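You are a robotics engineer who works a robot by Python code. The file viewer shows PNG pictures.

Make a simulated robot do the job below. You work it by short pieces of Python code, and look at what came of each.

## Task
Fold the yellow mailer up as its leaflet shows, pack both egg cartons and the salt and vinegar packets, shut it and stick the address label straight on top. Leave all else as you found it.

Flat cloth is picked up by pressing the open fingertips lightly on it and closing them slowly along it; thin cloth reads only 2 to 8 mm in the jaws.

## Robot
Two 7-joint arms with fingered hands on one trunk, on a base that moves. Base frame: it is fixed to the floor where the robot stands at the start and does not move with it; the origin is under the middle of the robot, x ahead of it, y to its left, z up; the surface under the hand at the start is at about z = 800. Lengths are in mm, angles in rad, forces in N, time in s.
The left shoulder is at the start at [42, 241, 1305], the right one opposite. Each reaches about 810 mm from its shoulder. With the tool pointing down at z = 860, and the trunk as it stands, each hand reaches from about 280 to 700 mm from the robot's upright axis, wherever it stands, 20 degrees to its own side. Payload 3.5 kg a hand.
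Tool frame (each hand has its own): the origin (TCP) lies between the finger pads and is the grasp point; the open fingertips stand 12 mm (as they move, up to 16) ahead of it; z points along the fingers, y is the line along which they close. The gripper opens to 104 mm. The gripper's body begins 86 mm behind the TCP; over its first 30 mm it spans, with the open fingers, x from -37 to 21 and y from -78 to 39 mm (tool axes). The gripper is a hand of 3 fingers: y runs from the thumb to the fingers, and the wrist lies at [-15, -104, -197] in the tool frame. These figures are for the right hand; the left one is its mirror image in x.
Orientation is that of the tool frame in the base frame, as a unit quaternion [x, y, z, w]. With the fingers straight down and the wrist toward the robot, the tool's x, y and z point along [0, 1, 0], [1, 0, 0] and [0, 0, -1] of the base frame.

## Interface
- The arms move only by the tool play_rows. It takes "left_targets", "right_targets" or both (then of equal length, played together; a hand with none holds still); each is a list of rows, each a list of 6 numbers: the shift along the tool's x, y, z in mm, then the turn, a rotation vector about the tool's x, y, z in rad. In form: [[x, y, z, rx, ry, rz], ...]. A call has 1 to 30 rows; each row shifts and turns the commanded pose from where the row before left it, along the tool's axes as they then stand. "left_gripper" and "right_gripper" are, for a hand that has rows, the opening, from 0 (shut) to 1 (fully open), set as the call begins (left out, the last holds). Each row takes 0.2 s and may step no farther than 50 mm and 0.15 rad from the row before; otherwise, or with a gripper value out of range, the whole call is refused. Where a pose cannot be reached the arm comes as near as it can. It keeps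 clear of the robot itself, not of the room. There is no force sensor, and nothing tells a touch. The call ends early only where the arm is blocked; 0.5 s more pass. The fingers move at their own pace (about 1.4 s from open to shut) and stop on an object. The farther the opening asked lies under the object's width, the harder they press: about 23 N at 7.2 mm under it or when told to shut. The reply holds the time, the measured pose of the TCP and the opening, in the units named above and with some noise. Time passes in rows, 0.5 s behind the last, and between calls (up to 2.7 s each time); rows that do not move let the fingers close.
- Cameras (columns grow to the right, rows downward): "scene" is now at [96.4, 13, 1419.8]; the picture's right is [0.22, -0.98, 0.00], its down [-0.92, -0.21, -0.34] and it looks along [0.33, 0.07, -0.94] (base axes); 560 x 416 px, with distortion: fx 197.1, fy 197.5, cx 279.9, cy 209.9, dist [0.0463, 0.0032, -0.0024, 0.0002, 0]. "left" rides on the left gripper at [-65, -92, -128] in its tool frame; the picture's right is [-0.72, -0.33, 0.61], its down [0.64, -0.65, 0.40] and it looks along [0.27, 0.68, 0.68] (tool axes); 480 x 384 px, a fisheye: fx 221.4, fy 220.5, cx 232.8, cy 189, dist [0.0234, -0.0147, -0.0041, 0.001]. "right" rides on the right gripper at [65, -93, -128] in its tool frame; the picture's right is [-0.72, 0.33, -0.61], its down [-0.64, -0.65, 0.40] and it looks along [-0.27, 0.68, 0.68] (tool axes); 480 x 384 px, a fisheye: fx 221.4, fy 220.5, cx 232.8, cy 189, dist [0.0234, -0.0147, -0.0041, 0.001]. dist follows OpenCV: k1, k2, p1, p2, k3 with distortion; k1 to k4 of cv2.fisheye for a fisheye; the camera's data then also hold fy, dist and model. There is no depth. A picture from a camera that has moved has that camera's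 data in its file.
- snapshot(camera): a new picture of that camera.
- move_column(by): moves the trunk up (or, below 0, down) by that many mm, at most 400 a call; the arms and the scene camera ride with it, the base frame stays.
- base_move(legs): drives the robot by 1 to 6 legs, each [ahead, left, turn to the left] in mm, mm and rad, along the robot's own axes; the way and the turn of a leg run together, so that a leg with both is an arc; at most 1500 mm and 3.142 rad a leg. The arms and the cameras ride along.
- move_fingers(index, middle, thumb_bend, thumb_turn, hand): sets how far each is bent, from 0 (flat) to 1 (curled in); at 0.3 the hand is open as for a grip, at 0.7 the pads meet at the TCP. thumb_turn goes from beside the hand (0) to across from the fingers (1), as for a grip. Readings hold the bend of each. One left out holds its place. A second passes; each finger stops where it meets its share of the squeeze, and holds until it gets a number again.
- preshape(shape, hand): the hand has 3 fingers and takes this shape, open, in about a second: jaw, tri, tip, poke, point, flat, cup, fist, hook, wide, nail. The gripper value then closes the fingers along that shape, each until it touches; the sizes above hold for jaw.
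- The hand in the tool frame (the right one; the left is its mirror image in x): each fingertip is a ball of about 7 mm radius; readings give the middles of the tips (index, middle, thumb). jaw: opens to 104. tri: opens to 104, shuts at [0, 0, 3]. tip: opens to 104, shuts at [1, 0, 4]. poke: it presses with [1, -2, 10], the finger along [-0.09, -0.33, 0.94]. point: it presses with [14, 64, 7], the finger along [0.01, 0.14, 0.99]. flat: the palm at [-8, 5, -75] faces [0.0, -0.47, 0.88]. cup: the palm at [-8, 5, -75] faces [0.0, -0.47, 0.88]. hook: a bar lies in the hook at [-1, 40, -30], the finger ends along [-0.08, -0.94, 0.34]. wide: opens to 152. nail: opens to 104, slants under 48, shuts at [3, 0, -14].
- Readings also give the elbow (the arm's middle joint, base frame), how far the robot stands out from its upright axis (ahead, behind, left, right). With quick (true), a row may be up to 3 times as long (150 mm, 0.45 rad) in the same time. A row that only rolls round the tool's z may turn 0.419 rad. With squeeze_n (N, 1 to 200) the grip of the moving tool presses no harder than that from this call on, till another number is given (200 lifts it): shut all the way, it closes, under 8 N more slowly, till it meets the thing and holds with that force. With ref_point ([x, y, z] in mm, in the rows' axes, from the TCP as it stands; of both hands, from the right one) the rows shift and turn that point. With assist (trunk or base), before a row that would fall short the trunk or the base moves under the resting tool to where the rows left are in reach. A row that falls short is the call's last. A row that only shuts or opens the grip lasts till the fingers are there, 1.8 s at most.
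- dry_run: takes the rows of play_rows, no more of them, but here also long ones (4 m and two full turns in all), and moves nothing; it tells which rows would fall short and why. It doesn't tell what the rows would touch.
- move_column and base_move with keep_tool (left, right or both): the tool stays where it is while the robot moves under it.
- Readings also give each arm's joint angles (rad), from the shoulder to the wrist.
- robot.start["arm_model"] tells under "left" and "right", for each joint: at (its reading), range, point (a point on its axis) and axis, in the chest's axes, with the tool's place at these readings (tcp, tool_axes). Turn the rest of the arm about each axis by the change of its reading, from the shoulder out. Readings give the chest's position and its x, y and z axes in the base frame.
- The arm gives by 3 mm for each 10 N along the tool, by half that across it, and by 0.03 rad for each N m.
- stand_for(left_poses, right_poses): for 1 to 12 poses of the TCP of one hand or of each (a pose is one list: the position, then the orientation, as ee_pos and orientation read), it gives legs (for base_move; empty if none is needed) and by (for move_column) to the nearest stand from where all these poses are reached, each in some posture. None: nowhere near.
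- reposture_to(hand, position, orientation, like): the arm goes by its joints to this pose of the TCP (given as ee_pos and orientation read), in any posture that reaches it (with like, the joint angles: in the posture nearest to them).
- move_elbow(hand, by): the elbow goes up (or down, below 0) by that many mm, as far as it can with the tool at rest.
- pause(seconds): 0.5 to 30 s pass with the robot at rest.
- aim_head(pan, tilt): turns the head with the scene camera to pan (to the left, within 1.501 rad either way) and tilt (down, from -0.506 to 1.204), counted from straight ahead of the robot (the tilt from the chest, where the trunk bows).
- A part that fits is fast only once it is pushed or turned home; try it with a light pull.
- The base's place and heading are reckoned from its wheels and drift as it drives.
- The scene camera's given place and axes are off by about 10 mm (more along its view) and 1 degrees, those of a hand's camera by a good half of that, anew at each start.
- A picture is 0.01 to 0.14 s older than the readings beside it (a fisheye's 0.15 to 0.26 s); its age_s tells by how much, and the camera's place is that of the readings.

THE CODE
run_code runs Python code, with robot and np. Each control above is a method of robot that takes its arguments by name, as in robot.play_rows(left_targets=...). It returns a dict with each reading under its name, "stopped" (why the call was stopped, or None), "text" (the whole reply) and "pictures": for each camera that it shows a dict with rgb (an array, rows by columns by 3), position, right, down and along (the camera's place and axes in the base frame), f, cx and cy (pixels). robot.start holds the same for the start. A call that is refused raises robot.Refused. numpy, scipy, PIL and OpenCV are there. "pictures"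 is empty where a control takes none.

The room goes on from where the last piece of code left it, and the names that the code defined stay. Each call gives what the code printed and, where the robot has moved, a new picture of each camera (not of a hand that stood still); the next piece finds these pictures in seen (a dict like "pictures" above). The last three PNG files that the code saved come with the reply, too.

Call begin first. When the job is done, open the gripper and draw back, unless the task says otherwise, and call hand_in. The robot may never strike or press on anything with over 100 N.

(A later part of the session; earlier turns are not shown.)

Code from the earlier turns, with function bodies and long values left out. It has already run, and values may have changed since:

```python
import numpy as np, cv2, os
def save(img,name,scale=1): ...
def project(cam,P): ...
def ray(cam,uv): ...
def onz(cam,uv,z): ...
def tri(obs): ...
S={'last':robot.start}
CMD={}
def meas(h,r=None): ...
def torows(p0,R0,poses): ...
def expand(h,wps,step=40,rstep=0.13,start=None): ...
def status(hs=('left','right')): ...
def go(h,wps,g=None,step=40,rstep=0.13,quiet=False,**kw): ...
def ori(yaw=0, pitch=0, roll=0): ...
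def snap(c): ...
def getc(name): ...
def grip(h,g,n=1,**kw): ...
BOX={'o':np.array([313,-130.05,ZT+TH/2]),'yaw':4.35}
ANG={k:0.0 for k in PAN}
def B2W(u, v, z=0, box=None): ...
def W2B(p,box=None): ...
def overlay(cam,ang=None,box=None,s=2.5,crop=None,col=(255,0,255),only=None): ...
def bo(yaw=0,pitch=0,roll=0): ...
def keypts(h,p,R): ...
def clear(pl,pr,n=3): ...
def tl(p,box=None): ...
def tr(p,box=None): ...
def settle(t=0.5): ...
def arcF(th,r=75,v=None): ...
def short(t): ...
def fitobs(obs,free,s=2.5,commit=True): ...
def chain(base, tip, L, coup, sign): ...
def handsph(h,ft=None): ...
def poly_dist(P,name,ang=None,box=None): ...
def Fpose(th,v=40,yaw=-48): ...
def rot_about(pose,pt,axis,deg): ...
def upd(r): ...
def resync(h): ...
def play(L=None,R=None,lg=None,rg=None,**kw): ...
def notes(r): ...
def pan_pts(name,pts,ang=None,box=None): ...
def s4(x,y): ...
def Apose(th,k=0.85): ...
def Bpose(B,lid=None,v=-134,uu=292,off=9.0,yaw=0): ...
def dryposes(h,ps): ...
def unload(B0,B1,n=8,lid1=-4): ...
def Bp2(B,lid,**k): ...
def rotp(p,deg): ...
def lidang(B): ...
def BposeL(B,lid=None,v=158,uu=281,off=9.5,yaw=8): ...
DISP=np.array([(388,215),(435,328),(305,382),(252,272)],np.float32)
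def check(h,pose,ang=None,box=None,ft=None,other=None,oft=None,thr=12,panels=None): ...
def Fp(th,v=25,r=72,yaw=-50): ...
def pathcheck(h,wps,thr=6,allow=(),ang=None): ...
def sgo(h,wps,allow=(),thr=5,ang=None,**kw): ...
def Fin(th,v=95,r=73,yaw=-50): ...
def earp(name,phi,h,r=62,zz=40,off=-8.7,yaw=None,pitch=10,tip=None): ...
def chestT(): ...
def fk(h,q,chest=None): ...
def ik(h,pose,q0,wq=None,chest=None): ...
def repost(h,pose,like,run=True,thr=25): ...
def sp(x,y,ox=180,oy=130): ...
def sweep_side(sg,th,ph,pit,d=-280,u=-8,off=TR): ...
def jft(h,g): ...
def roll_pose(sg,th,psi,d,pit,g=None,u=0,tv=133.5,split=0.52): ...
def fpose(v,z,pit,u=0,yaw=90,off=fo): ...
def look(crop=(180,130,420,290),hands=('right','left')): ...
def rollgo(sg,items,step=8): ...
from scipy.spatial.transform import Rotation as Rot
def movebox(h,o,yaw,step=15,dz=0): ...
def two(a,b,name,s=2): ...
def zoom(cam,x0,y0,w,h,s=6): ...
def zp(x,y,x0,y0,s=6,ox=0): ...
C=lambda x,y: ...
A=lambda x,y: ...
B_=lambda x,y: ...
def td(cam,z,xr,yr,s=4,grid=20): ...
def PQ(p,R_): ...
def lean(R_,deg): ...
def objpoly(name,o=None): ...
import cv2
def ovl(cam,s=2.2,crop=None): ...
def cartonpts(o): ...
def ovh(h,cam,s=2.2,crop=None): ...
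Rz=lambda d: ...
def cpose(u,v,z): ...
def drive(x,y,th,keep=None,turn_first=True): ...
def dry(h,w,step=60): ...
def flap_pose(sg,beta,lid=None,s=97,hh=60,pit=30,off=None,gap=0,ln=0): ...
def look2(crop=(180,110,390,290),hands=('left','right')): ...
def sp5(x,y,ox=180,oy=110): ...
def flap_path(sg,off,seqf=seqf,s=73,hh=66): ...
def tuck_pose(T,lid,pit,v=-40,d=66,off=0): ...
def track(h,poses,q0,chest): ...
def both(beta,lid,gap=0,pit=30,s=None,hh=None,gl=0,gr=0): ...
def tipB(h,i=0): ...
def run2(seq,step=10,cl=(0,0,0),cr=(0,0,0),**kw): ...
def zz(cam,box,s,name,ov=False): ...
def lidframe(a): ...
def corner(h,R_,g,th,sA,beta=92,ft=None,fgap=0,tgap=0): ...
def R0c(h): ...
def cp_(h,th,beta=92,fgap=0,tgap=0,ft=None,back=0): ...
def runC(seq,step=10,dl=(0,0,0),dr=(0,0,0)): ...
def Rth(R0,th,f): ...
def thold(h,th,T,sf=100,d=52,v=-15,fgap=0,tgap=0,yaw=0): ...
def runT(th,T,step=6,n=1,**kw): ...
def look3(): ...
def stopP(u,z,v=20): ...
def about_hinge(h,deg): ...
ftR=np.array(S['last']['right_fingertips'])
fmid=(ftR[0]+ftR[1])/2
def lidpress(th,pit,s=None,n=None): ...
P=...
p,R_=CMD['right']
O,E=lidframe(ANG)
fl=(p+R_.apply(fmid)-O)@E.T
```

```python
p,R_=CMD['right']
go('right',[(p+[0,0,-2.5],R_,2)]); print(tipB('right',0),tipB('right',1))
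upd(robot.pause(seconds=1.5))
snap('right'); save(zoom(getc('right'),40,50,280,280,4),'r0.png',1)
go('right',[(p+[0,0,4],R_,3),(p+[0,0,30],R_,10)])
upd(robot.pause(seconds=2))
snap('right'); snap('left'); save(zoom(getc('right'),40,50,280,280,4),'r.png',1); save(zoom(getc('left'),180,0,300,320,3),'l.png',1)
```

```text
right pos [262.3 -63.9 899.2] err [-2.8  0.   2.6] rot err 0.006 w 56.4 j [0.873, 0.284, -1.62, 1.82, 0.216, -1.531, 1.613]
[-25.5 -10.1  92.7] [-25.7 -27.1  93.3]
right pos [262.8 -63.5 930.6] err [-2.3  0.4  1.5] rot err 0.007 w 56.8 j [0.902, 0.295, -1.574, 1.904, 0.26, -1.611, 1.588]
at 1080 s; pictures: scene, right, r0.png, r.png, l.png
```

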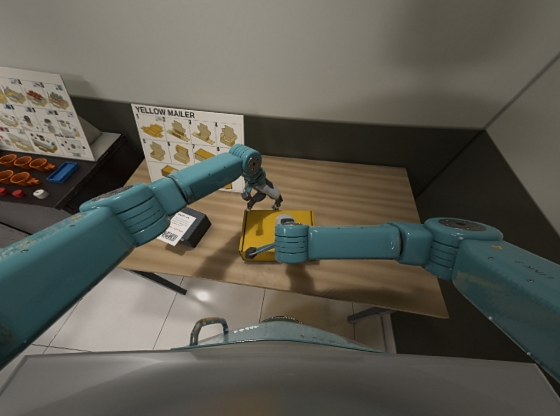

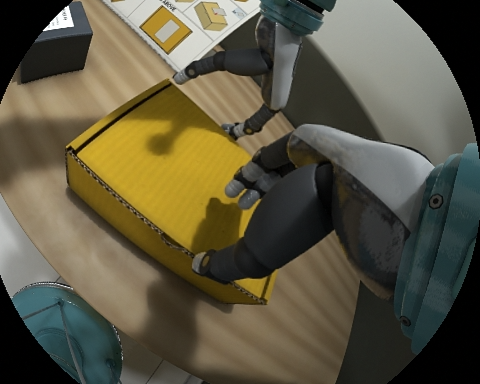

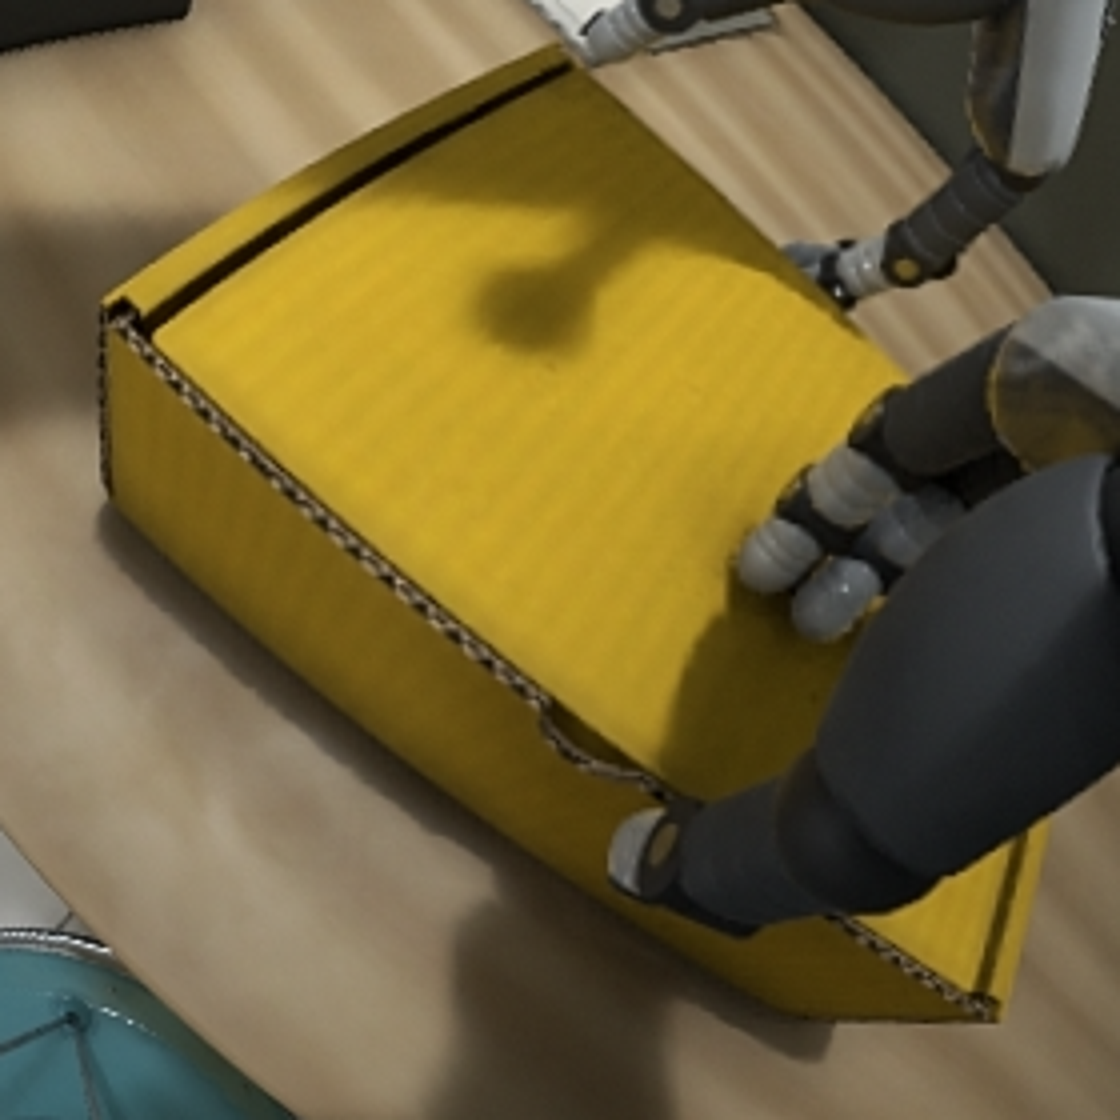

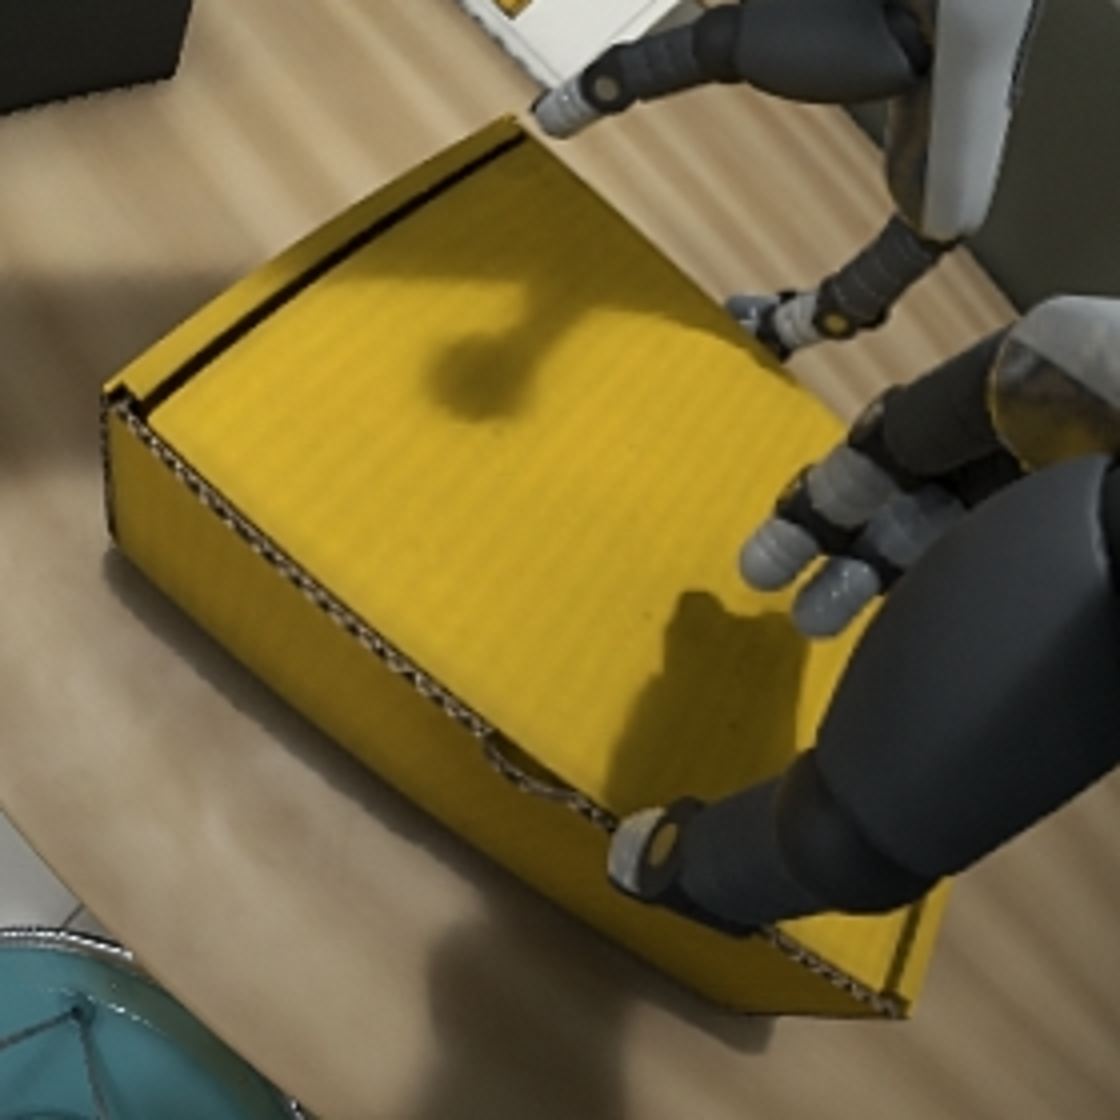

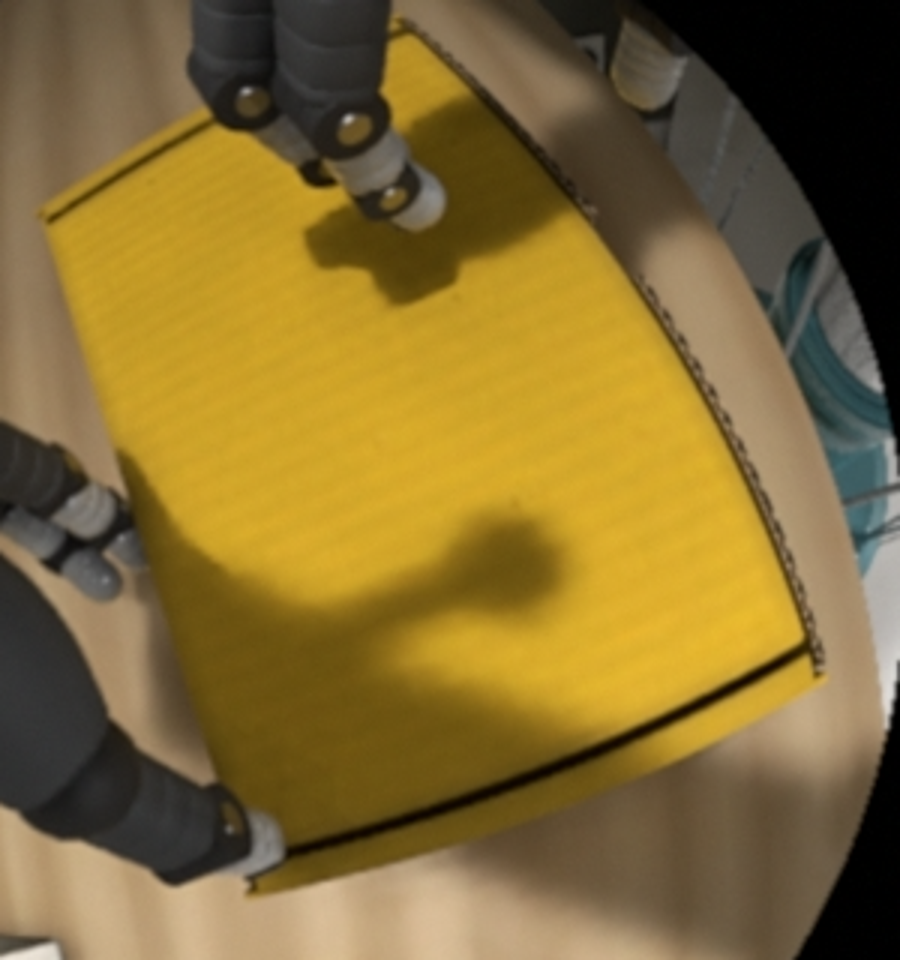

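```python
ANG.update(lid=90.3,T=88,B=90)
sgo('left',[stopP(97,72)+(8,),stopP(98,120,30),stopP(60,190,90),(B2W(0,210,200),bo(-45,0))],allow=('idx',))
sgo('right',[(B2W(-60,-60,170),bo(0,0)),(B2W(-40,-220,190),bo(20,5))])
print(S['last']['right_elbow'],S['last']['left_elbow'])
look2(hands=('left',))
```

```text
left pos [324.4 162.9 997.3] err [-1.5  1.1 -2.7] rot err 0.006 w 82.6 j [0.74, 1.047, -0.997, 1.979, 1.103, -0.88, 0.026]
right pos [ 277.5 -266.7  992.8] err [-3.1  1.   2.8] rot err 0.006 w 56.8 j [1.051, 1.166, -1.599, 2.311, 0.328, -0.934, 1.185]
[51.9, -564.1, 1260.8] [54.1, 436.0, 1214.1]
at 1084 s; pictures: scene, right, left, s.png, l.png
```

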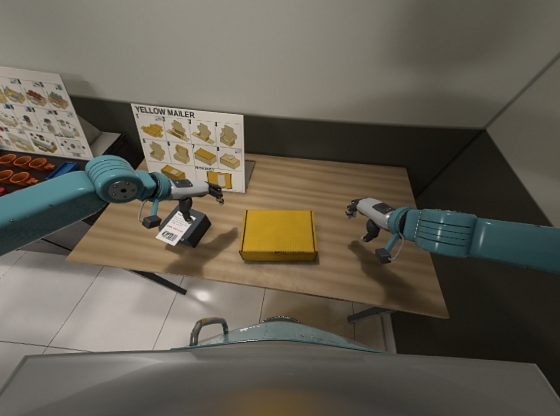

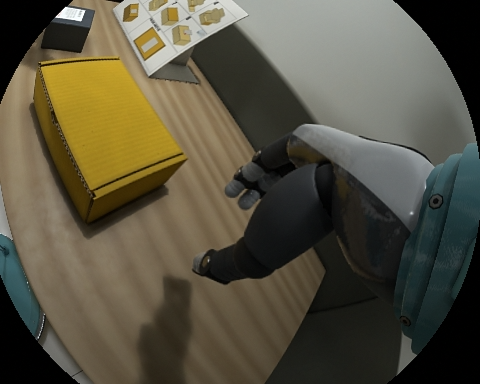

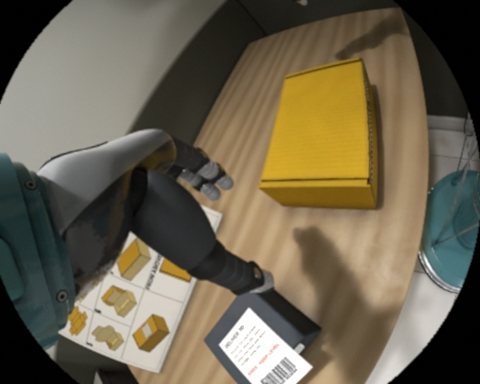

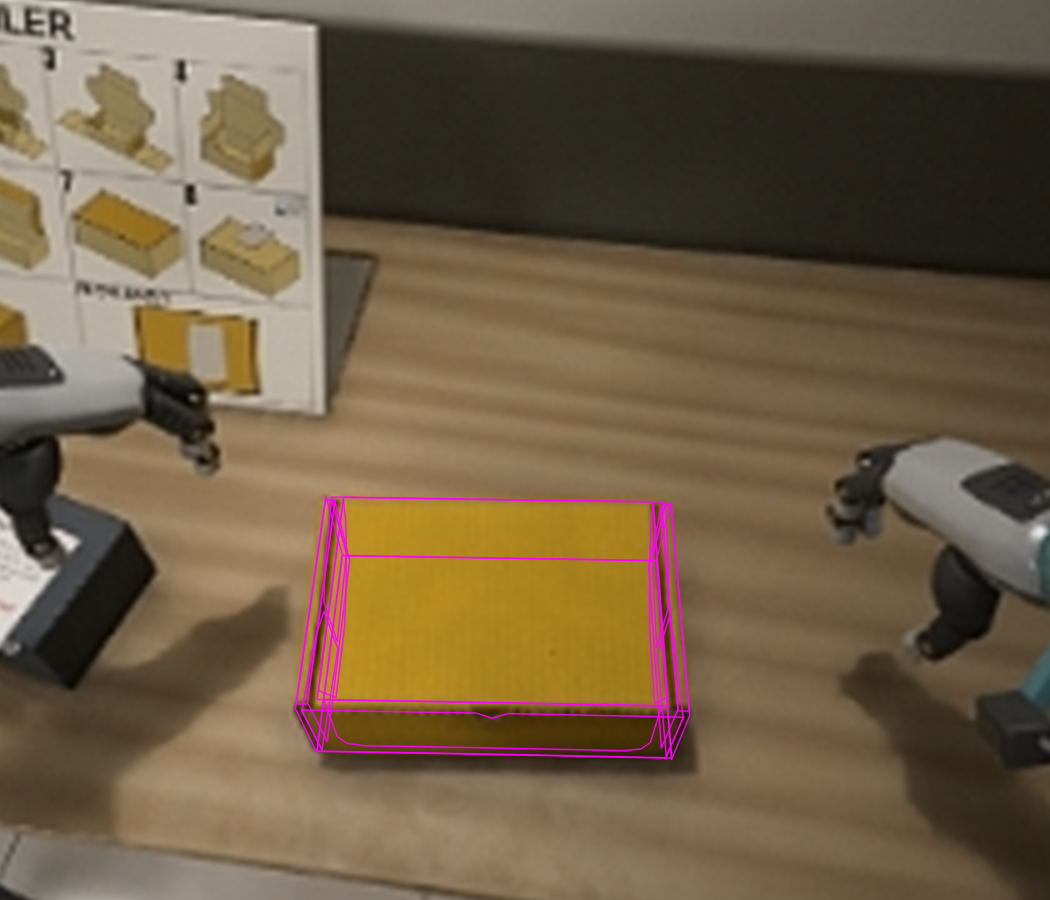

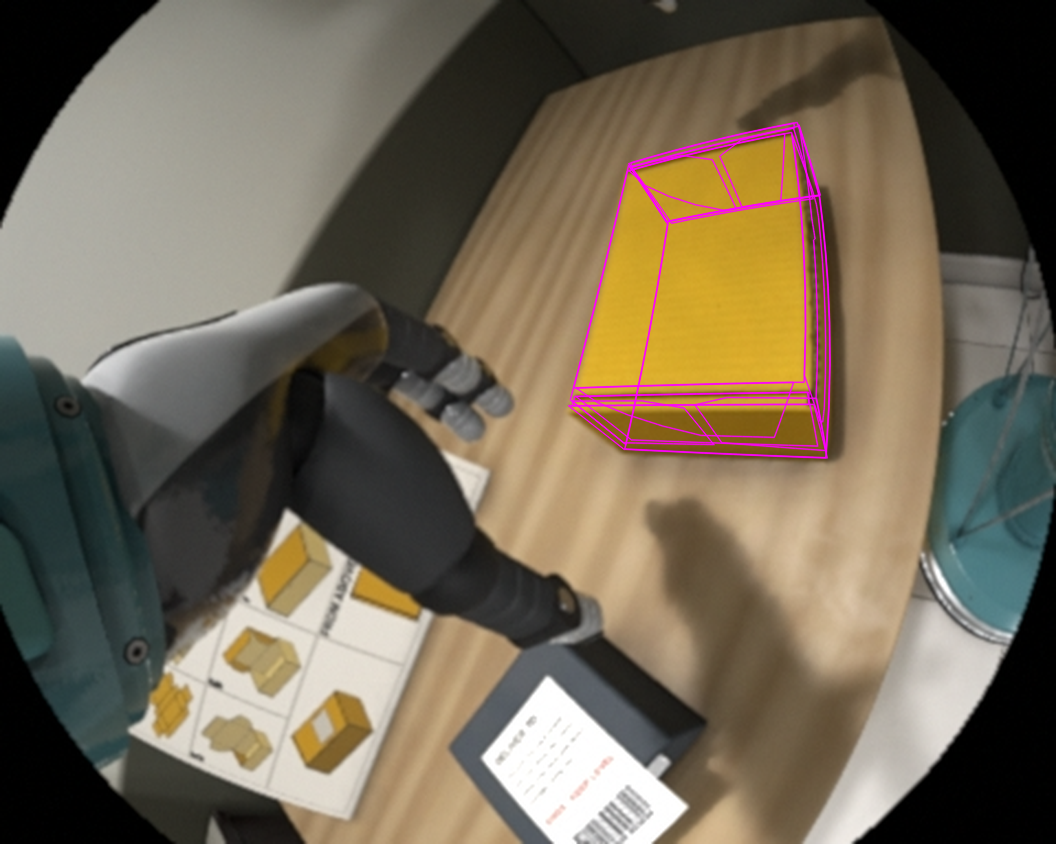

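```python
for h in ('left','right'):
    r=upd(robot.move_elbow(hand=h,by=-120)); print(h,S['last'][h+'_elbow'],S['last'][h+'_joint angles'])
print(DISP)
c=getc('scene')
print([ (k,) for k in c])
```

```text
left [20.9, 345.9, 1100.1] [0.281, 0.581, -0.223, 1.977, 0.901, -1.393, -0.328]
right [-24.1, -520.7, 1141.2] [0.15, 0.881, -0.522, 2.302, 0.44, -1.145, 0.579]
[[388. 215.]
 [435. 328.]
 [305. 382.]
 [252. 272.]]
[('position',), ('right',), ('down',), ('along',), ('f',), ('cx',), ('cy',), ('fy',), ('dist',), ('model',), ('age_s',), ('rgb',)]
at 1088 s; pictures: scene
```

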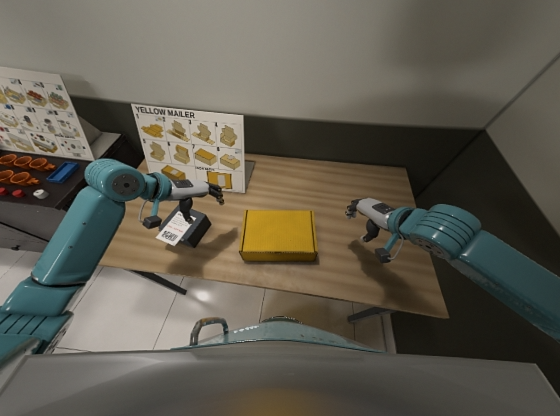

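```python
sgo('left',[(np.array([330,300,1000.]),ori(-20,0)),(np.array([345,385,965.]),ori(0,-5))])
sgo('right',[(np.array([380,-120,1000.]),ori(10,15)),(np.array([490,10,960.]),ori(0,25)),(np.array([520,25,890.]),ori(0,35))])
settle()
cL1=getc('left'); cR1=getc('right')
save(zoom(cL1,240,90,240,240,4),'l.png',1); save(zoom(cR1,20,20,280,280,4),'r.png',1)
```

```text
left pos [343.8 383.9 962. ] err [-1.2 -1.1 -3. ] rot err 0.004 w 82.6 j [0.148, 0.689, 0.119, 1.703, 0.702, -1.295, -0.005]
right check: {} right hand would fall short: row 3 (row 3: the arm is stretched; short by 28.0 mm and 0.07 rad; the last pose is in reach with the trunk moved by -100.0 mm; with assist t
Traceback (most recent call last):
  File "code251", line 2, in <module>
    sgo('right',[(np.array([380,-120,1000.]),ori(10,15)),(np.array([490,10,960.]),ori(0,25)),(np.array([520,25,890.]),ori(0,35))])
    ~~~^^^^^^^^^^^^^^^^^^^^^^^^^^^^^^^^^^^^^^^^^^^^^^^^^^^^^^^^^^^^^^^^^^^^^^^^^^^^^^^^^^^^^^^^^^^^^^^^^^^^^^^^^^^^^^^^^^^^^^^^^^^
  File "code87", line 13, in sgo
    if d!='ok' or (w and min(w.values())<1): raise RuntimeError('path not clear')
                                             ^^^^^^^^^^^^^^^^^^^^^^^^^^^^^^^^^^^^
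RuntimeError: path not clear
at 1090 s; pictures: scene, left
```

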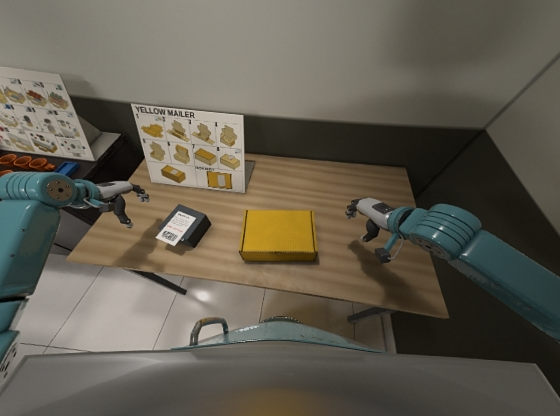

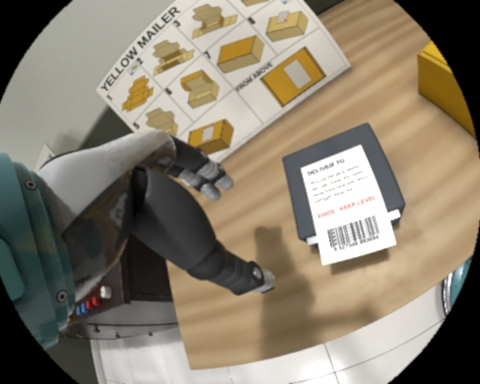

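```python
sgo('right',[(np.array([380,-120,1000.]),ori(10,15)),(np.array([490,5,975.]),ori(0,22)),(np.array([505,15,930.]),ori(0,22))])
settle()
cL1=getc('left'); cR1=getc('right')
save(zoom(cL1,260,100,170,180,6),'l.png',1); save(zoom(cR1,20,20,280,280,4),'r.png',1)
```

```text
right pos [503.   18.1 930.5] err [-2.   3.1  0.5] rot err 0.004 w 56.8 j [0.887, -0.262, -1.171, 0.67, -0.361, -0.869, 1.407]
at 1093 s; pictures: scene, right, l.png, r.png
```

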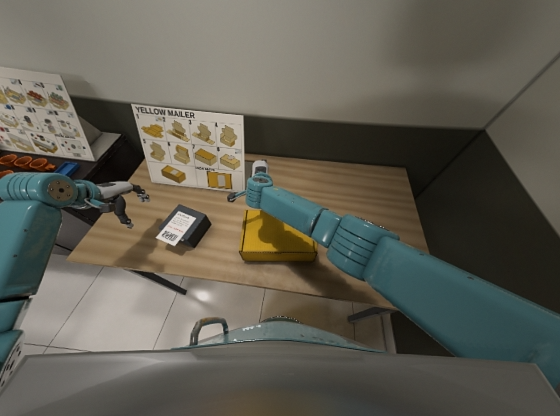

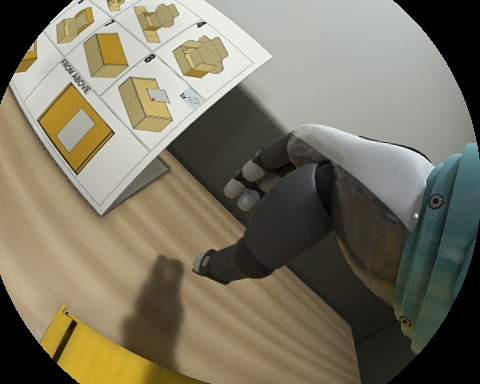

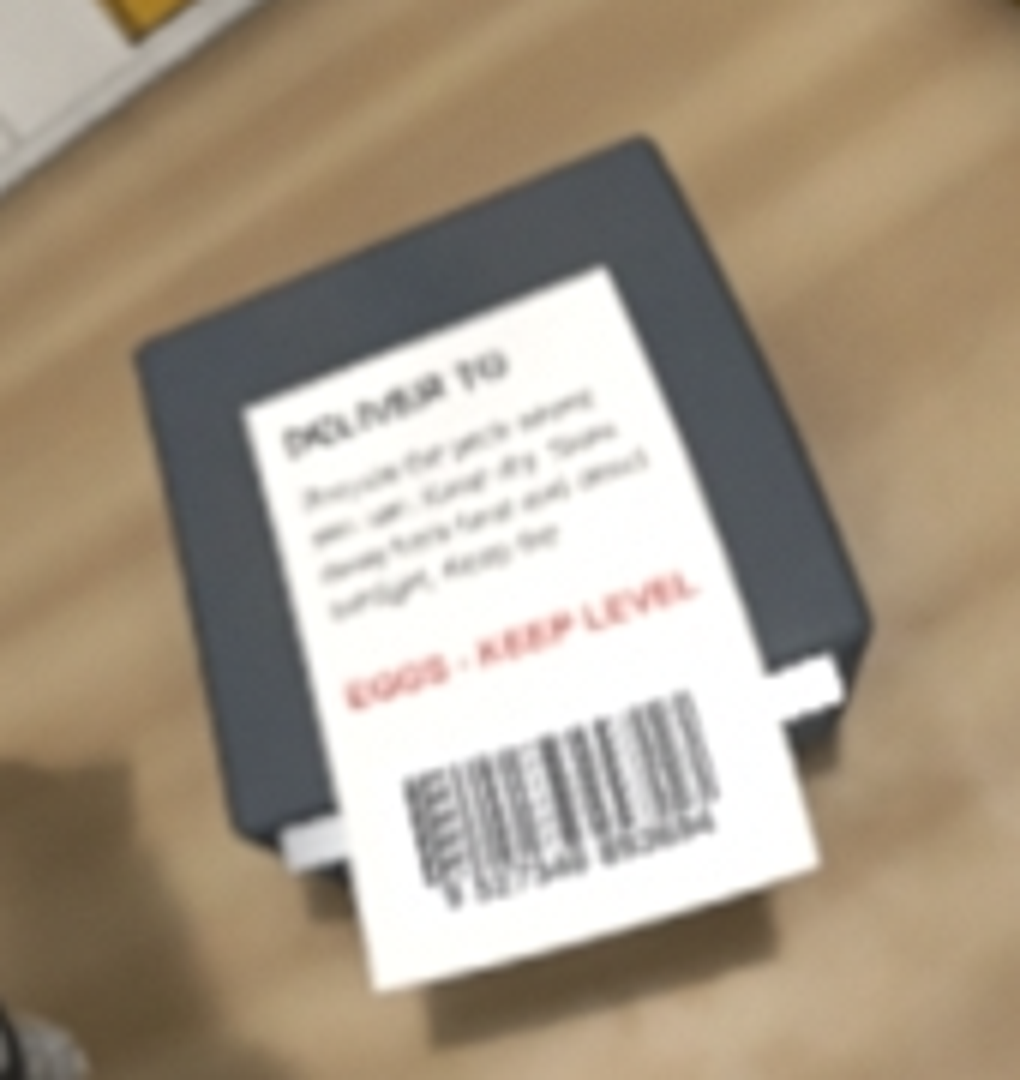

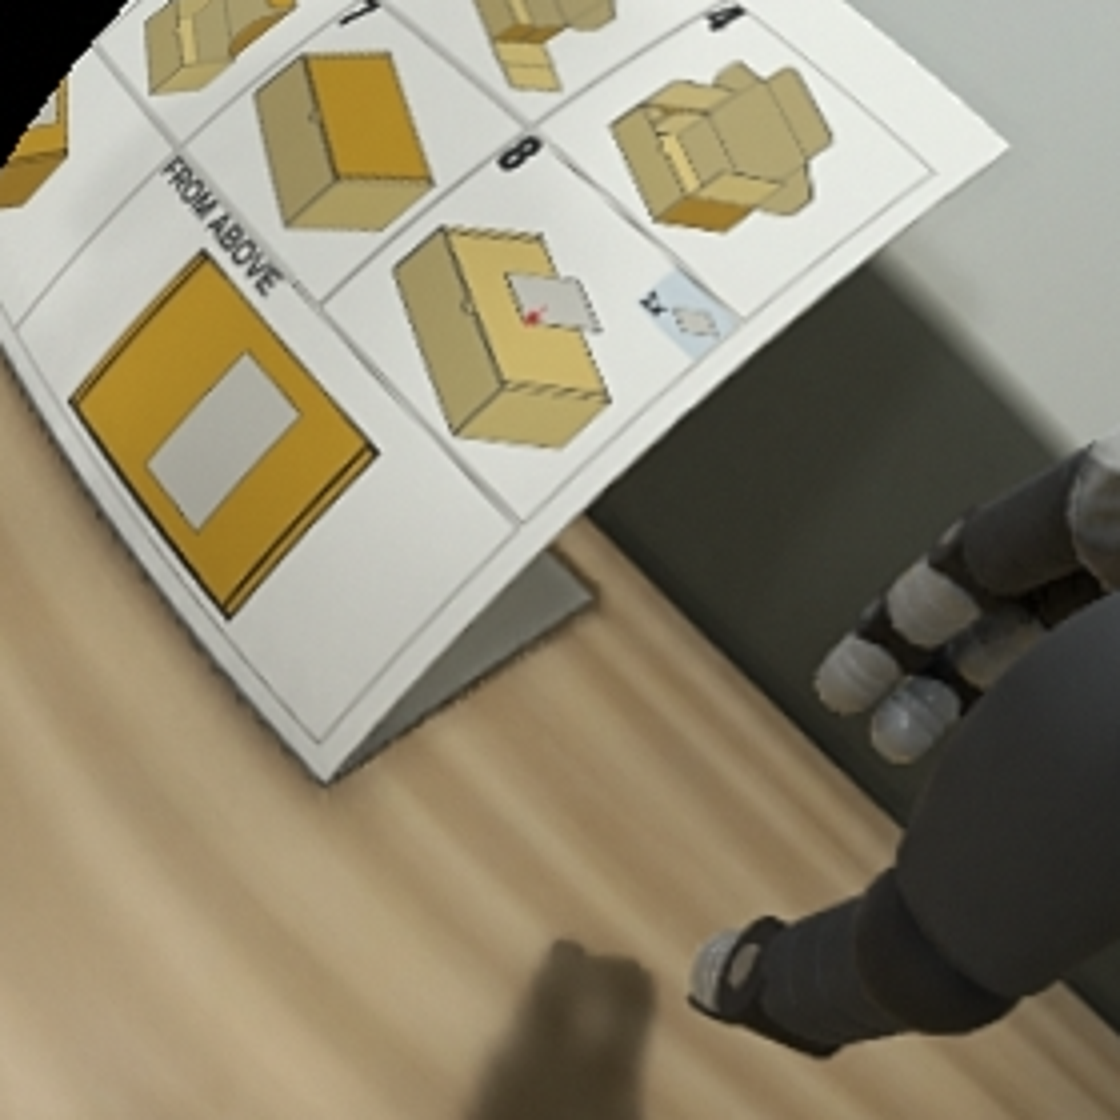

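```python
def zpx(x0,y0,s,pts): return (np.array(pts,float)+0.5)/s-0.5+[x0,y0]
def plane_xy(cam,uv):
    d=ray(cam,uv); m=d.mean(0); m/=np.linalg.norm(m); a=np.cross(m,[0,0,1]); a/=np.linalg.norm(a); b=np.cross(m,a)
    return d,m,a,b
bx=zpx(20,20,4,[(205,250),(380,452),(228,620),(69,402)]); lb=zpx(20,20,4,[(246,350),(301,414),(198,534),(146,465)])
d,m,a,b=plane_xy(cR1,np.vstack([bx,lb])); q=np.stack([d@a/(d@m),d@b/(d@m)],1)
dst=np.array([(-125.5,81),(125.5,81),(125.5,-81),(-125.5,-81)],np.float32)
H=cv2.getPerspectiveTransform(q[:4].astype(np.float32),dst)
L=cv2.perspectiveTransform(q[4:][None].astype(np.float32),H)[0]; print(L,L.mean(0))
gx,gy=np.meshgrid(np.arange(-330,290,0.6),np.arange(330,-110,-0.6))
qq=cv2.perspectiveTransform(np.stack([gx.ravel(),gy.ravel()],1)[None].astype(np.float32),np.linalg.inv(H))[0]
uv=project(cR1,cR1['position']+100*(m+qq[:,:1]*a+qq[:,1:]*b)).astype(np.float32)
save(cv2.remap(cR1['rgb'],uv[:,0].reshape(gx.shape),uv[:,1].reshape(gx.shape),cv2.INTER_CUBIC),'r.png',1)
lc=zpx(260,100,6,[(242,408),(606,266),(820,864),(374,992)])
for z in (871,875,879):
    P=onz(cL1,lc,z); print(z,P.tolist(),[round(np.linalg.norm(P[i]-P[(i+1)%4]),1) for i in range(4)])
cS=getc('scene'); save(zoom(cS,145,195,80,65,12),'s.png',1)
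```

```text
[[-20.1  56.7]
 [ 56.9  57.1]
 [ 60.  -57.8]
 [-18.  -57.8]] [19.7 -0.5]
871 [[405.6974517142995, 316.06124922642044, 871.0], [374.7326345636986, 243.61786281710886, 871.0], [267.00686585386285, 288.6426408716012, 871.0], [296.9570282528432, 360.8481899934831, 871.0]] [np.float64(78.8), np.float64(116.8), np.float64(78.2), np.float64(117.6)]
875 [[403.1036206113754, 316.1350372757921, 875.0], [372.6787267513491, 244.95482227098947, 875.0], [266.83133669424734, 289.19451813990514, 875.0], [296.2592680024689, 360.14104294751365, 875.0]] [np.float64(77.4), np.float64(114.7), np.float64(76.8), np.float64(115.6)]
879 [[400.5097895084512, 316.20882532516384, 879.0], [370.62481893899957, 246.29178172487013, 879.0], [266.6558075346318, 289.74639540820914, 879.0], [295.56150775209466, 359.43389590154425, 879.0]] [np.float64(76.0), np.float64(112.7), np.float64(75.4), np.float64(113.5)]
at 1093 s; pictures: r.png, s.png
```

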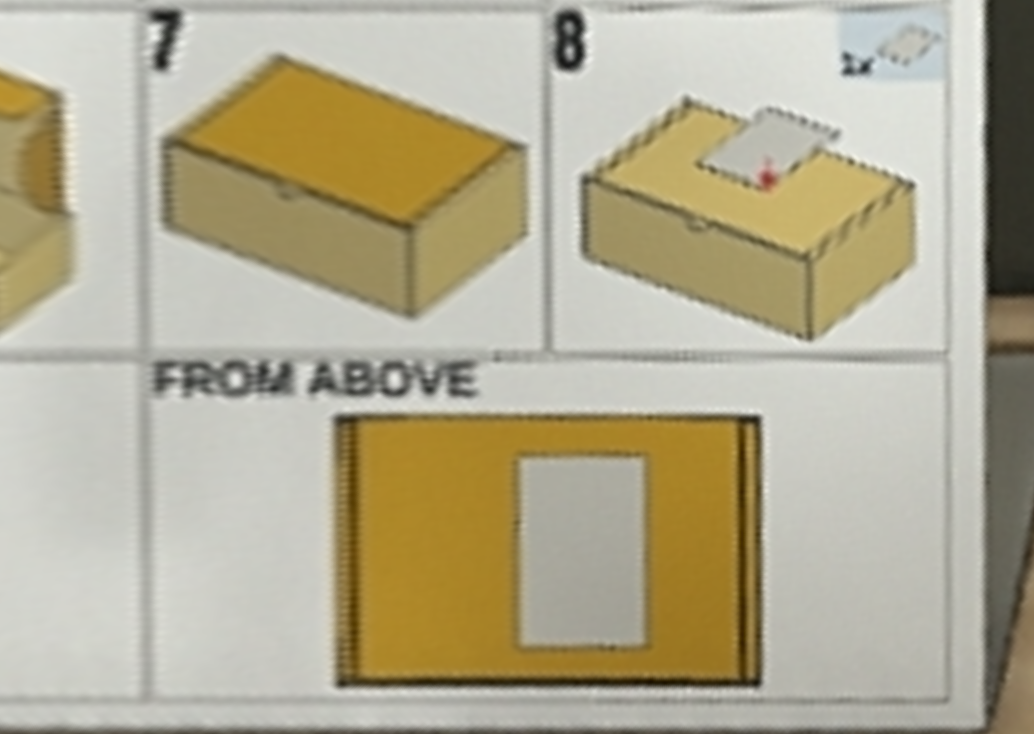

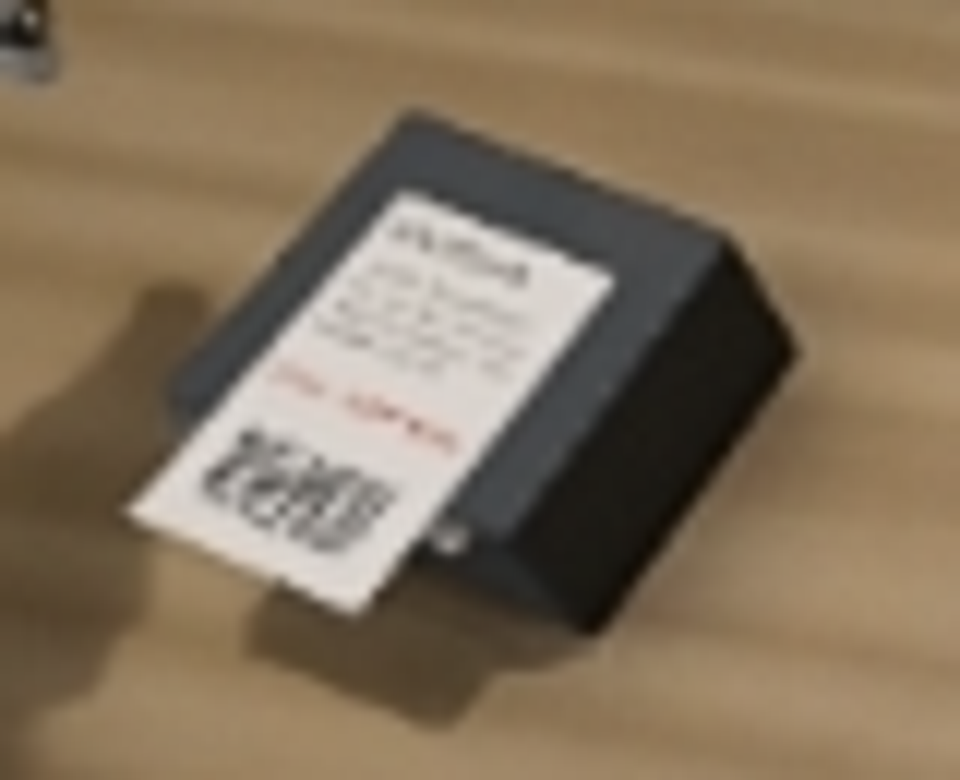

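```python
sgo('right',[(np.array([480,0,980.]),ori(0,20)),(np.array([380,-150,1000.]),ori(10,10)),(np.array([340,-280,980.]),ori(20,5))])
sc=zpx(145,195,12,[(402,190),(616,274),(356,616),(124,514)])
for i in range(4): print(tri([(cL1,lc[i]),(cS,sc[i])]))
def PL(P): return [float(x) for x in P[0]]+[float(x) for x in P[1].as_quat()]
pick=(np.array([292,320,876.]),ori(-22.6,75))
for pit in (55,65):
    place=(B2W(-47,-19.7,104),bo(0,pit))
    r=robot.stand_for(left_poses=[PL(place)]); print(pit,r['text'][:300])
    r=robot.stand_for(left_poses=[PL(pick),PL(place)]); print(pit,r['text'][:300])
r=robot.stand_for(left_poses=[PL(pick)]); print(r['text'][:300])
```

```text
right pos [ 336.9 -280.2  982.4] err [-3.1 -0.2  2.4] rot err 0.007 w 56.8 j [0.838, 1.073, -1.264, 2.072, 0.517, -0.852, 0.888]
(array([402.5, 316.2, 876.2]), array([0.1, 0. ]))
(array([372.6, 245.3, 876.6]), array([0.6, 0.2]))
(array([266.8, 289.2, 874.9]), array([0.1, 0. ]))
(array([296. , 359.9, 876.4]), array([0.1, 0. ]))
55 legs: [[75.0, -75.0, 0.0]]
by: 0.0
55 legs: [[0.0, 150.0, 0.0], [0.0, 0.0, -0.524]]
by: -100.0
65 legs: []
by: -100.0
65 legs: []
by: -100.0
legs: []
by: -200.0
at 1096 s; pictures: scene, right
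```

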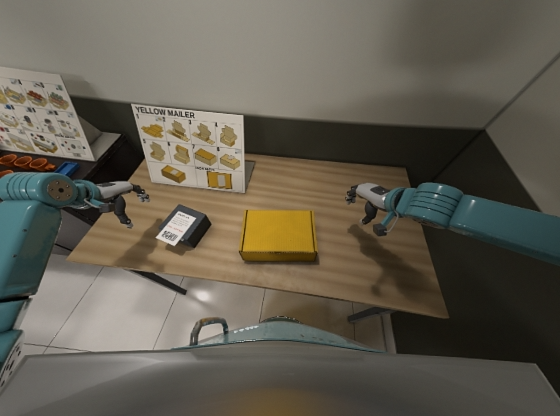

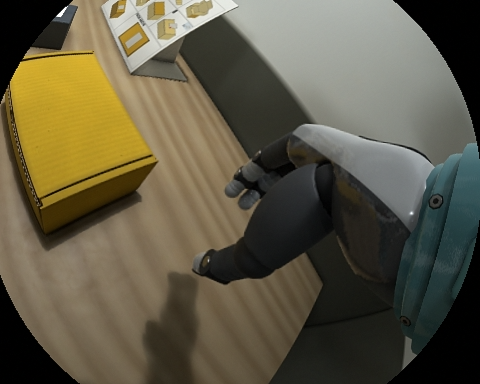

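```python
r=upd(robot.move_column(by=-100,keep_tool='both')); CMD['left']=meas('left'); CMD['right']=meas('right'); status()
print(S['last']['chest position'],S['last']['right_elbow'],S['last']['left_elbow'])
r=upd(robot.move_elbow(hand='right',by=-130)); print(S['last']['right_elbow'],S['last']['right_joint angles'])
LN=np.array([281.4,324.6,876.]); LY=-22.4; la=Rot.from_euler('z',LY,degrees=True).apply([1,0,0])
Rp=ori(LY,72)
pre=(LN-la*45+[0,0,3],Rp); pick=(LN+la*7,Rp)
w=[(np.array([270,380,965.]),ori(-12,35)),(LN-la*50+[0,0,50],Rp),pre,pick,(pick[0]+[0,0,70],Rp),(B2W(-47,130,170),bo(-10,65)),(B2W(-47,-19.7,160),bo(0,60)),(B2W(-47,-19.7,104),bo(0,60))]
ps=expand('left',w,step=60,rstep=0.2); print(len(ps))
print(robot.dry_run(left_targets=torows(*CMD['left'],ps))['text'])
for P in w[1:4]:
    Q,rr,nm=handsph('left',jft('left',0.25)); W=P[0]+P[1].apply(Q)
    edge=W[:,0]-(170+0.127*W[:,1]); dist=np.hypot(np.minimum(edge,0),np.maximum(W[:,2]-800,0))-rr
    print(nm[dist.argmin()],round(dist.min(),1))
```

```text
left pos [345.  384.  962.6] err [0. 0. 0.] rot err 0.000 w 82.6 j [0.244, 0.794, 0.229, 1.915, 0.813, -1.559, 0.091]
right pos [ 337.3 -280.1  982.4] err [0. 0. 0.] rot err 0.000 w 56.8 j [1.042, 1.182, -1.15, 2.3, 0.761, -1.059, 0.853]
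[-68.8, -55.8, 1244.0] [69.7, -564.8, 1168.8] [9.7, 403.5, 1042.5]
[44.0, -504.4, 1041.8] [0.429, 0.798, -0.337, 2.306, 0.71, -1.431, 0.436]
21
left hand would fall short: row 17, 18, 19, 20, 21 (row 17: the arm would meet the robot's body; short by 18.0 mm and 0.017 rad; another posture of the arm reaches the last pose; with assist the robot looks for a place from which the rows are in reach)
left fingertips at the last pose, as now bent (base frame): [[304.0, -74.0, 944.0], [304.0, -57.0, 945.0], [254.0, -68.0, 861.0]]
th2 89.7
th2 42.7
th2 39.7
at 1100 s; pictures: scene
```

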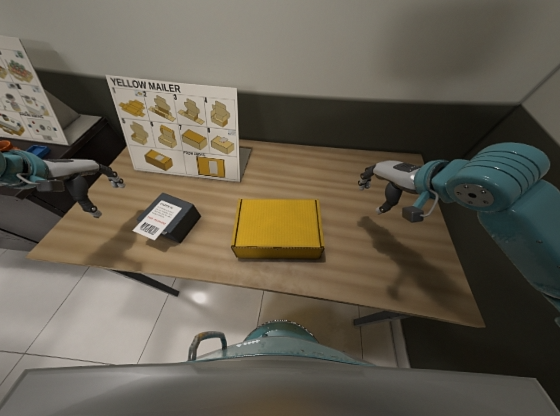

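```python
print(BOX)
for dx in (70,100):
    D=np.array([dx,0,0])
    w2=w[:5]+[(B2W(-47,130,170)+D,bo(-10,65)),(B2W(-47,-19.7,160)+D,bo(0,60)),(B2W(-47,-19.7,104)+D,bo(0,65)),(B2W(-100,-19.7,104)+D,bo(0,65))]
    ps=expand('left',w2,step=60,rstep=0.2)
    print(dx,len(ps),robot.dry_run(left_targets=torows(*CMD['left'],ps))['text'][:250])
ftw=jft('right',0.9)
def pushP(u,z=38,v=0):
    R_=lean(bo(95.6,0),-14); m=(ftw[1]+ftw[2])/2
    return (B2W(u,v,z)-R_.apply(m),R_)
P=pushP(-90); print([W2B(P[0]+P[1].apply(f)) for f in ftw],W2B(P[0]+P[1].apply([-15,-104,-197])),check('right',P,ft=ftw,thr=12))
print(dry('right',[pushP(-105,130,-60),pushP(-105,110),pushP(-105),pushP(10)]))
```

```text
{'o': array([323.3, -48.2, 801.4]), 'yaw': -0.7}
70 22 left hand would fall short: row 18, 19, 20, 21, 22 (row 18: the arm would meet the robot's body; short by 49.0 mm and 0.07 rad; another posture of the arm reaches the last pose; with assist the robot looks for a place from which the rows are in reach
100 22 left hand would fall short: row 18, 19, 20, 21, 22 (row 18: the arm would meet the robot's body; short by 43.0 mm and 0.052 rad; another posture of the arm reaches the last pose; with assist the robot looks for a place from which the rows are in reac
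[array([-106.3,   53. ,   34.7]), array([-89.9,  54.6,  38.8]), array([-90.1, -54.6,  37.2])] [-119.  -106.8  234.8] {'mid3-F': 1.3, 'th3-F': 1.6, 'mid2-F': 3.8, 'mid3-T': 5.9, 'th3-T': 6.1, 'th2-F': 6.7, 'mid1-F': 6.8, 'mid2-T': 9.2}
ok
at 1100 s; pictures: scene
```

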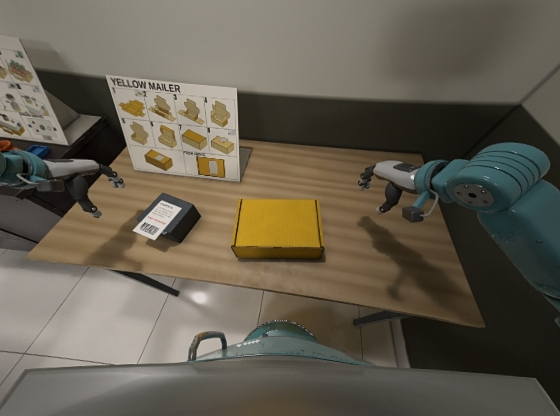

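```python
grip('left',0.2,n=3)
sgo('left',[(np.array([320,330,990.]),ori(-12,35)),(B2W(-30,190,180),bo(-10,60))])
print(S['last']['left_elbow'])
wp=[(B2W(-47,-19.7,160),bo(0,60)),(B2W(-47,-19.7,104),bo(0,65)),(B2W(-90,-19.7,104),bo(0,65))]
print(dry('left',wp))
r=upd(robot.move_elbow(hand='left',by=110)); print(S['last']['left_elbow'],S['last']['left_joint angles'])
print(dry('left',wp))
print(dry('left',[(p+[80,0,0],R_) for p,R_ in wp]))
```

```text
left pos [293.7 142.5 981.5] err [-1.9  0.3  1.5] rot err 0.009 w 20.6 j [-0.524, 0.199, -0.054, 2.339, 0.852, -0.002, -0.719]
[-196.9, 240.7, 980.6]
left hand would fall short: row 3, 4, 5, 6 (row 3: the arm would meet the robot's body; short by 34.0 mm and 0.017 rad; another posture of the arm reaches the last pose; 
NOTE: None ['left hand out of reach, approached as far as the arm can: row 1']
[-196.5, 244.1, 981.5] [-0.524, 0.202, -0.054, 2.339, 0.853, -0.003, -0.717]
left hand would fall short: row 3, 4, 5, 6 (row 3: the arm would meet the robot's body; short by 34.0 mm and 0.017 rad; another posture of the arm reaches the last pose; 
ok
at 1105 s; pictures: scene, left
```

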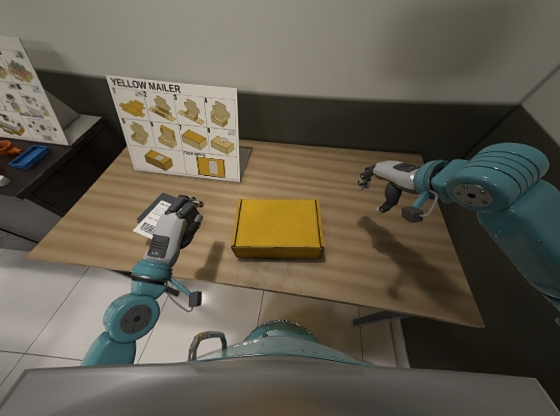

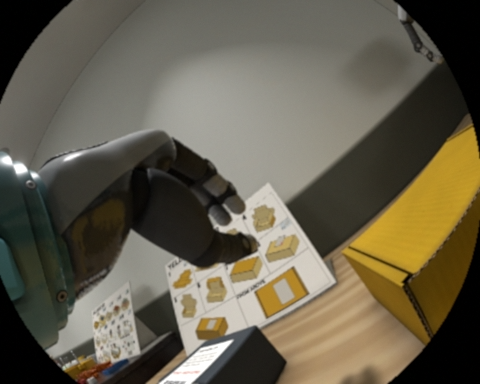

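```python
sgo('left',[(np.array([255,290,975.]),ori(-20,66)),(LN-la*50+[0,0,50],Rp),(LN-la*42+[0,0,2],Rp,20)])
print(S['last']['left_elbow'])
for D in ([80,0,0],[90,40,0],[85,70,0]):
    D=np.array(D)
    w2=[pick,(pick[0]+[0,0,70],Rp),(B2W(-47,130,170)+D,bo(-10,62)),(B2W(-47,-19.7,160)+D,bo(0,60)),(B2W(-47,-19.7,104)+D,bo(0,65)),(B2W(-100,-19.7,104)+D,bo(0,65))]
    print(D,dry('left',w2))
settle(); cL2=getc('left'); cS2=getc('scene')
LC=np.array([[402.5,316.2,876],[372.6,245.3,876],[266.8,289.2,876],[296,359.9,876]])
def drawpoly(cam,polys,s=3,crop=None):
    im=cam['rgb'] if crop is None else cam['rgb'][crop[1]:crop[3],crop[0]:crop[2]]
    im=np.ascontiguousarray(cv2.resize(im,None,fx=s,fy=s,interpolation=cv2.INTER_CUBIC)); o=np.array(crop[:2] if crop else (0,0))
    for k,Pn in enumerate(polys):
        pts=np.vstack([np.linspace(Pn[i],Pn[(i+1)%len(Pn)],12) for i in range(len(Pn))]); uv=(project(cam,pts)-o+0.5)*s-0.5
        cv2.polylines(im,[np.round(uv*8).astype(np.int32)],True,[(255,0,255),(0,200,255),(0,255,0)][k%3],1,cv2.LINE_AA,3)
    return im
save(drawpoly(cL2,[LC],s=4,crop=(130,130,380,350)),'l.png',1)
```

```text
left check: {'wrist-table': -2.0} ok
Traceback (most recent call last):
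  File "code258", line 1, in <module>
    sgo('left',[(np.array([255,290,975.]),ori(-20,66)),(LN-la*50+[0,0,50],Rp),(LN-la*42+[0,0,2],Rp,20)])
    ~~~^^^^^^^^^^^^^^^^^^^^^^^^^^^^^^^^^^^^^^^^^^^^^^^^^^^^^^^^^^^^^^^^^^^^^^^^^^^^^^^^^^^^^^^^^^^^^^^^^
  File "code87", line 13, in sgo
    if d!='ok' or (w and min(w.values())<1): raise RuntimeError('path not clear')
                                             ^^^^^^^^^^^^^^^^^^^^^^^^^^^^^^^^^^^^
RuntimeError: path not clear
at 1105 s; pictures: scene
```

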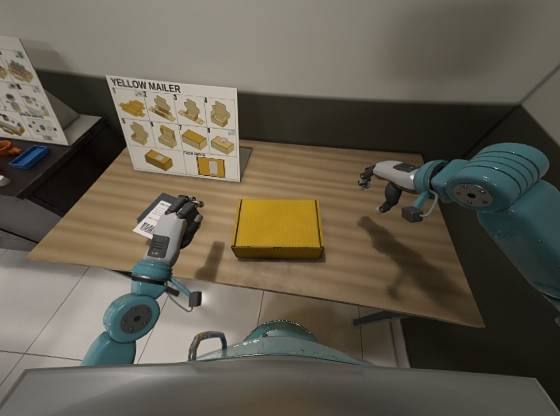

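```python
AT=('wrist-table','cam-table','camarm-table')
sgo('left',[(np.array([255,290,975.]),ori(-20,66)),(LN-la*50+[0,0,50],Rp),(LN-la*42+[0,0,2],Rp,20)],allow=AT)
print(S['last']['left_elbow'])
for D in ([80,0,0],[90,40,0],[85,70,0]):
    D=np.array(D)
    w2=[pick,(pick[0]+[0,0,70],Rp),(B2W(-47,130,170)+D,bo(-10,62)),(B2W(-47,-19.7,160)+D,bo(0,60)),(B2W(-47,-19.7,104)+D,bo(0,65)),(B2W(-100,-19.7,104)+D,bo(0,65))]
    print(D,dry('left',w2))
settle(); cL2=getc('left'); cS2=getc('scene')
LC=np.array([[402.5,316.2,876],[372.6,245.3,876],[266.8,289.2,876],[296,359.9,876]])
def drawpoly(cam,polys,s=3,crop=None):
    im=cam['rgb'] if crop is None else cam['rgb'][crop[1]:crop[3],crop[0]:crop[2]]
    im=np.ascontiguousarray(cv2.resize(im,None,fx=s,fy=s,interpolation=cv2.INTER_CUBIC)); o=np.array(crop[:2] if crop else (0,0))
    for k,Pn in enumerate(polys):
        pts=np.vstack([np.linspace(Pn[i],Pn[(i+1)%len(Pn)],12) for i in range(len(Pn))]); uv=(project(cam,pts)-o+0.5)*s-0.5
        cv2.polylines(im,[np.round(uv*8).astype(np.int32)],True,[(255,0,255),(0,200,255),(0,255,0)][k%3],1,cv2.LINE_AA,3)
    return im
save(drawpoly(cL2,[LC],s=4,crop=(130,130,380,350)),'l.png',1)
```

```text
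left pos [242.5 339.3 877.5] err [-0.1 -1.3 -0.5] rot err 0.007 w 20.6 j [-0.459, 0.901, -0.241, 1.401, 0.546, 1.229, 0.255]
[-128.8, 418.7, 1059.0]
[80  0  0] ok
[90 40  0] ok
[85 70  0] ok
at 1107 s; pictures: scene, left, l.png
```

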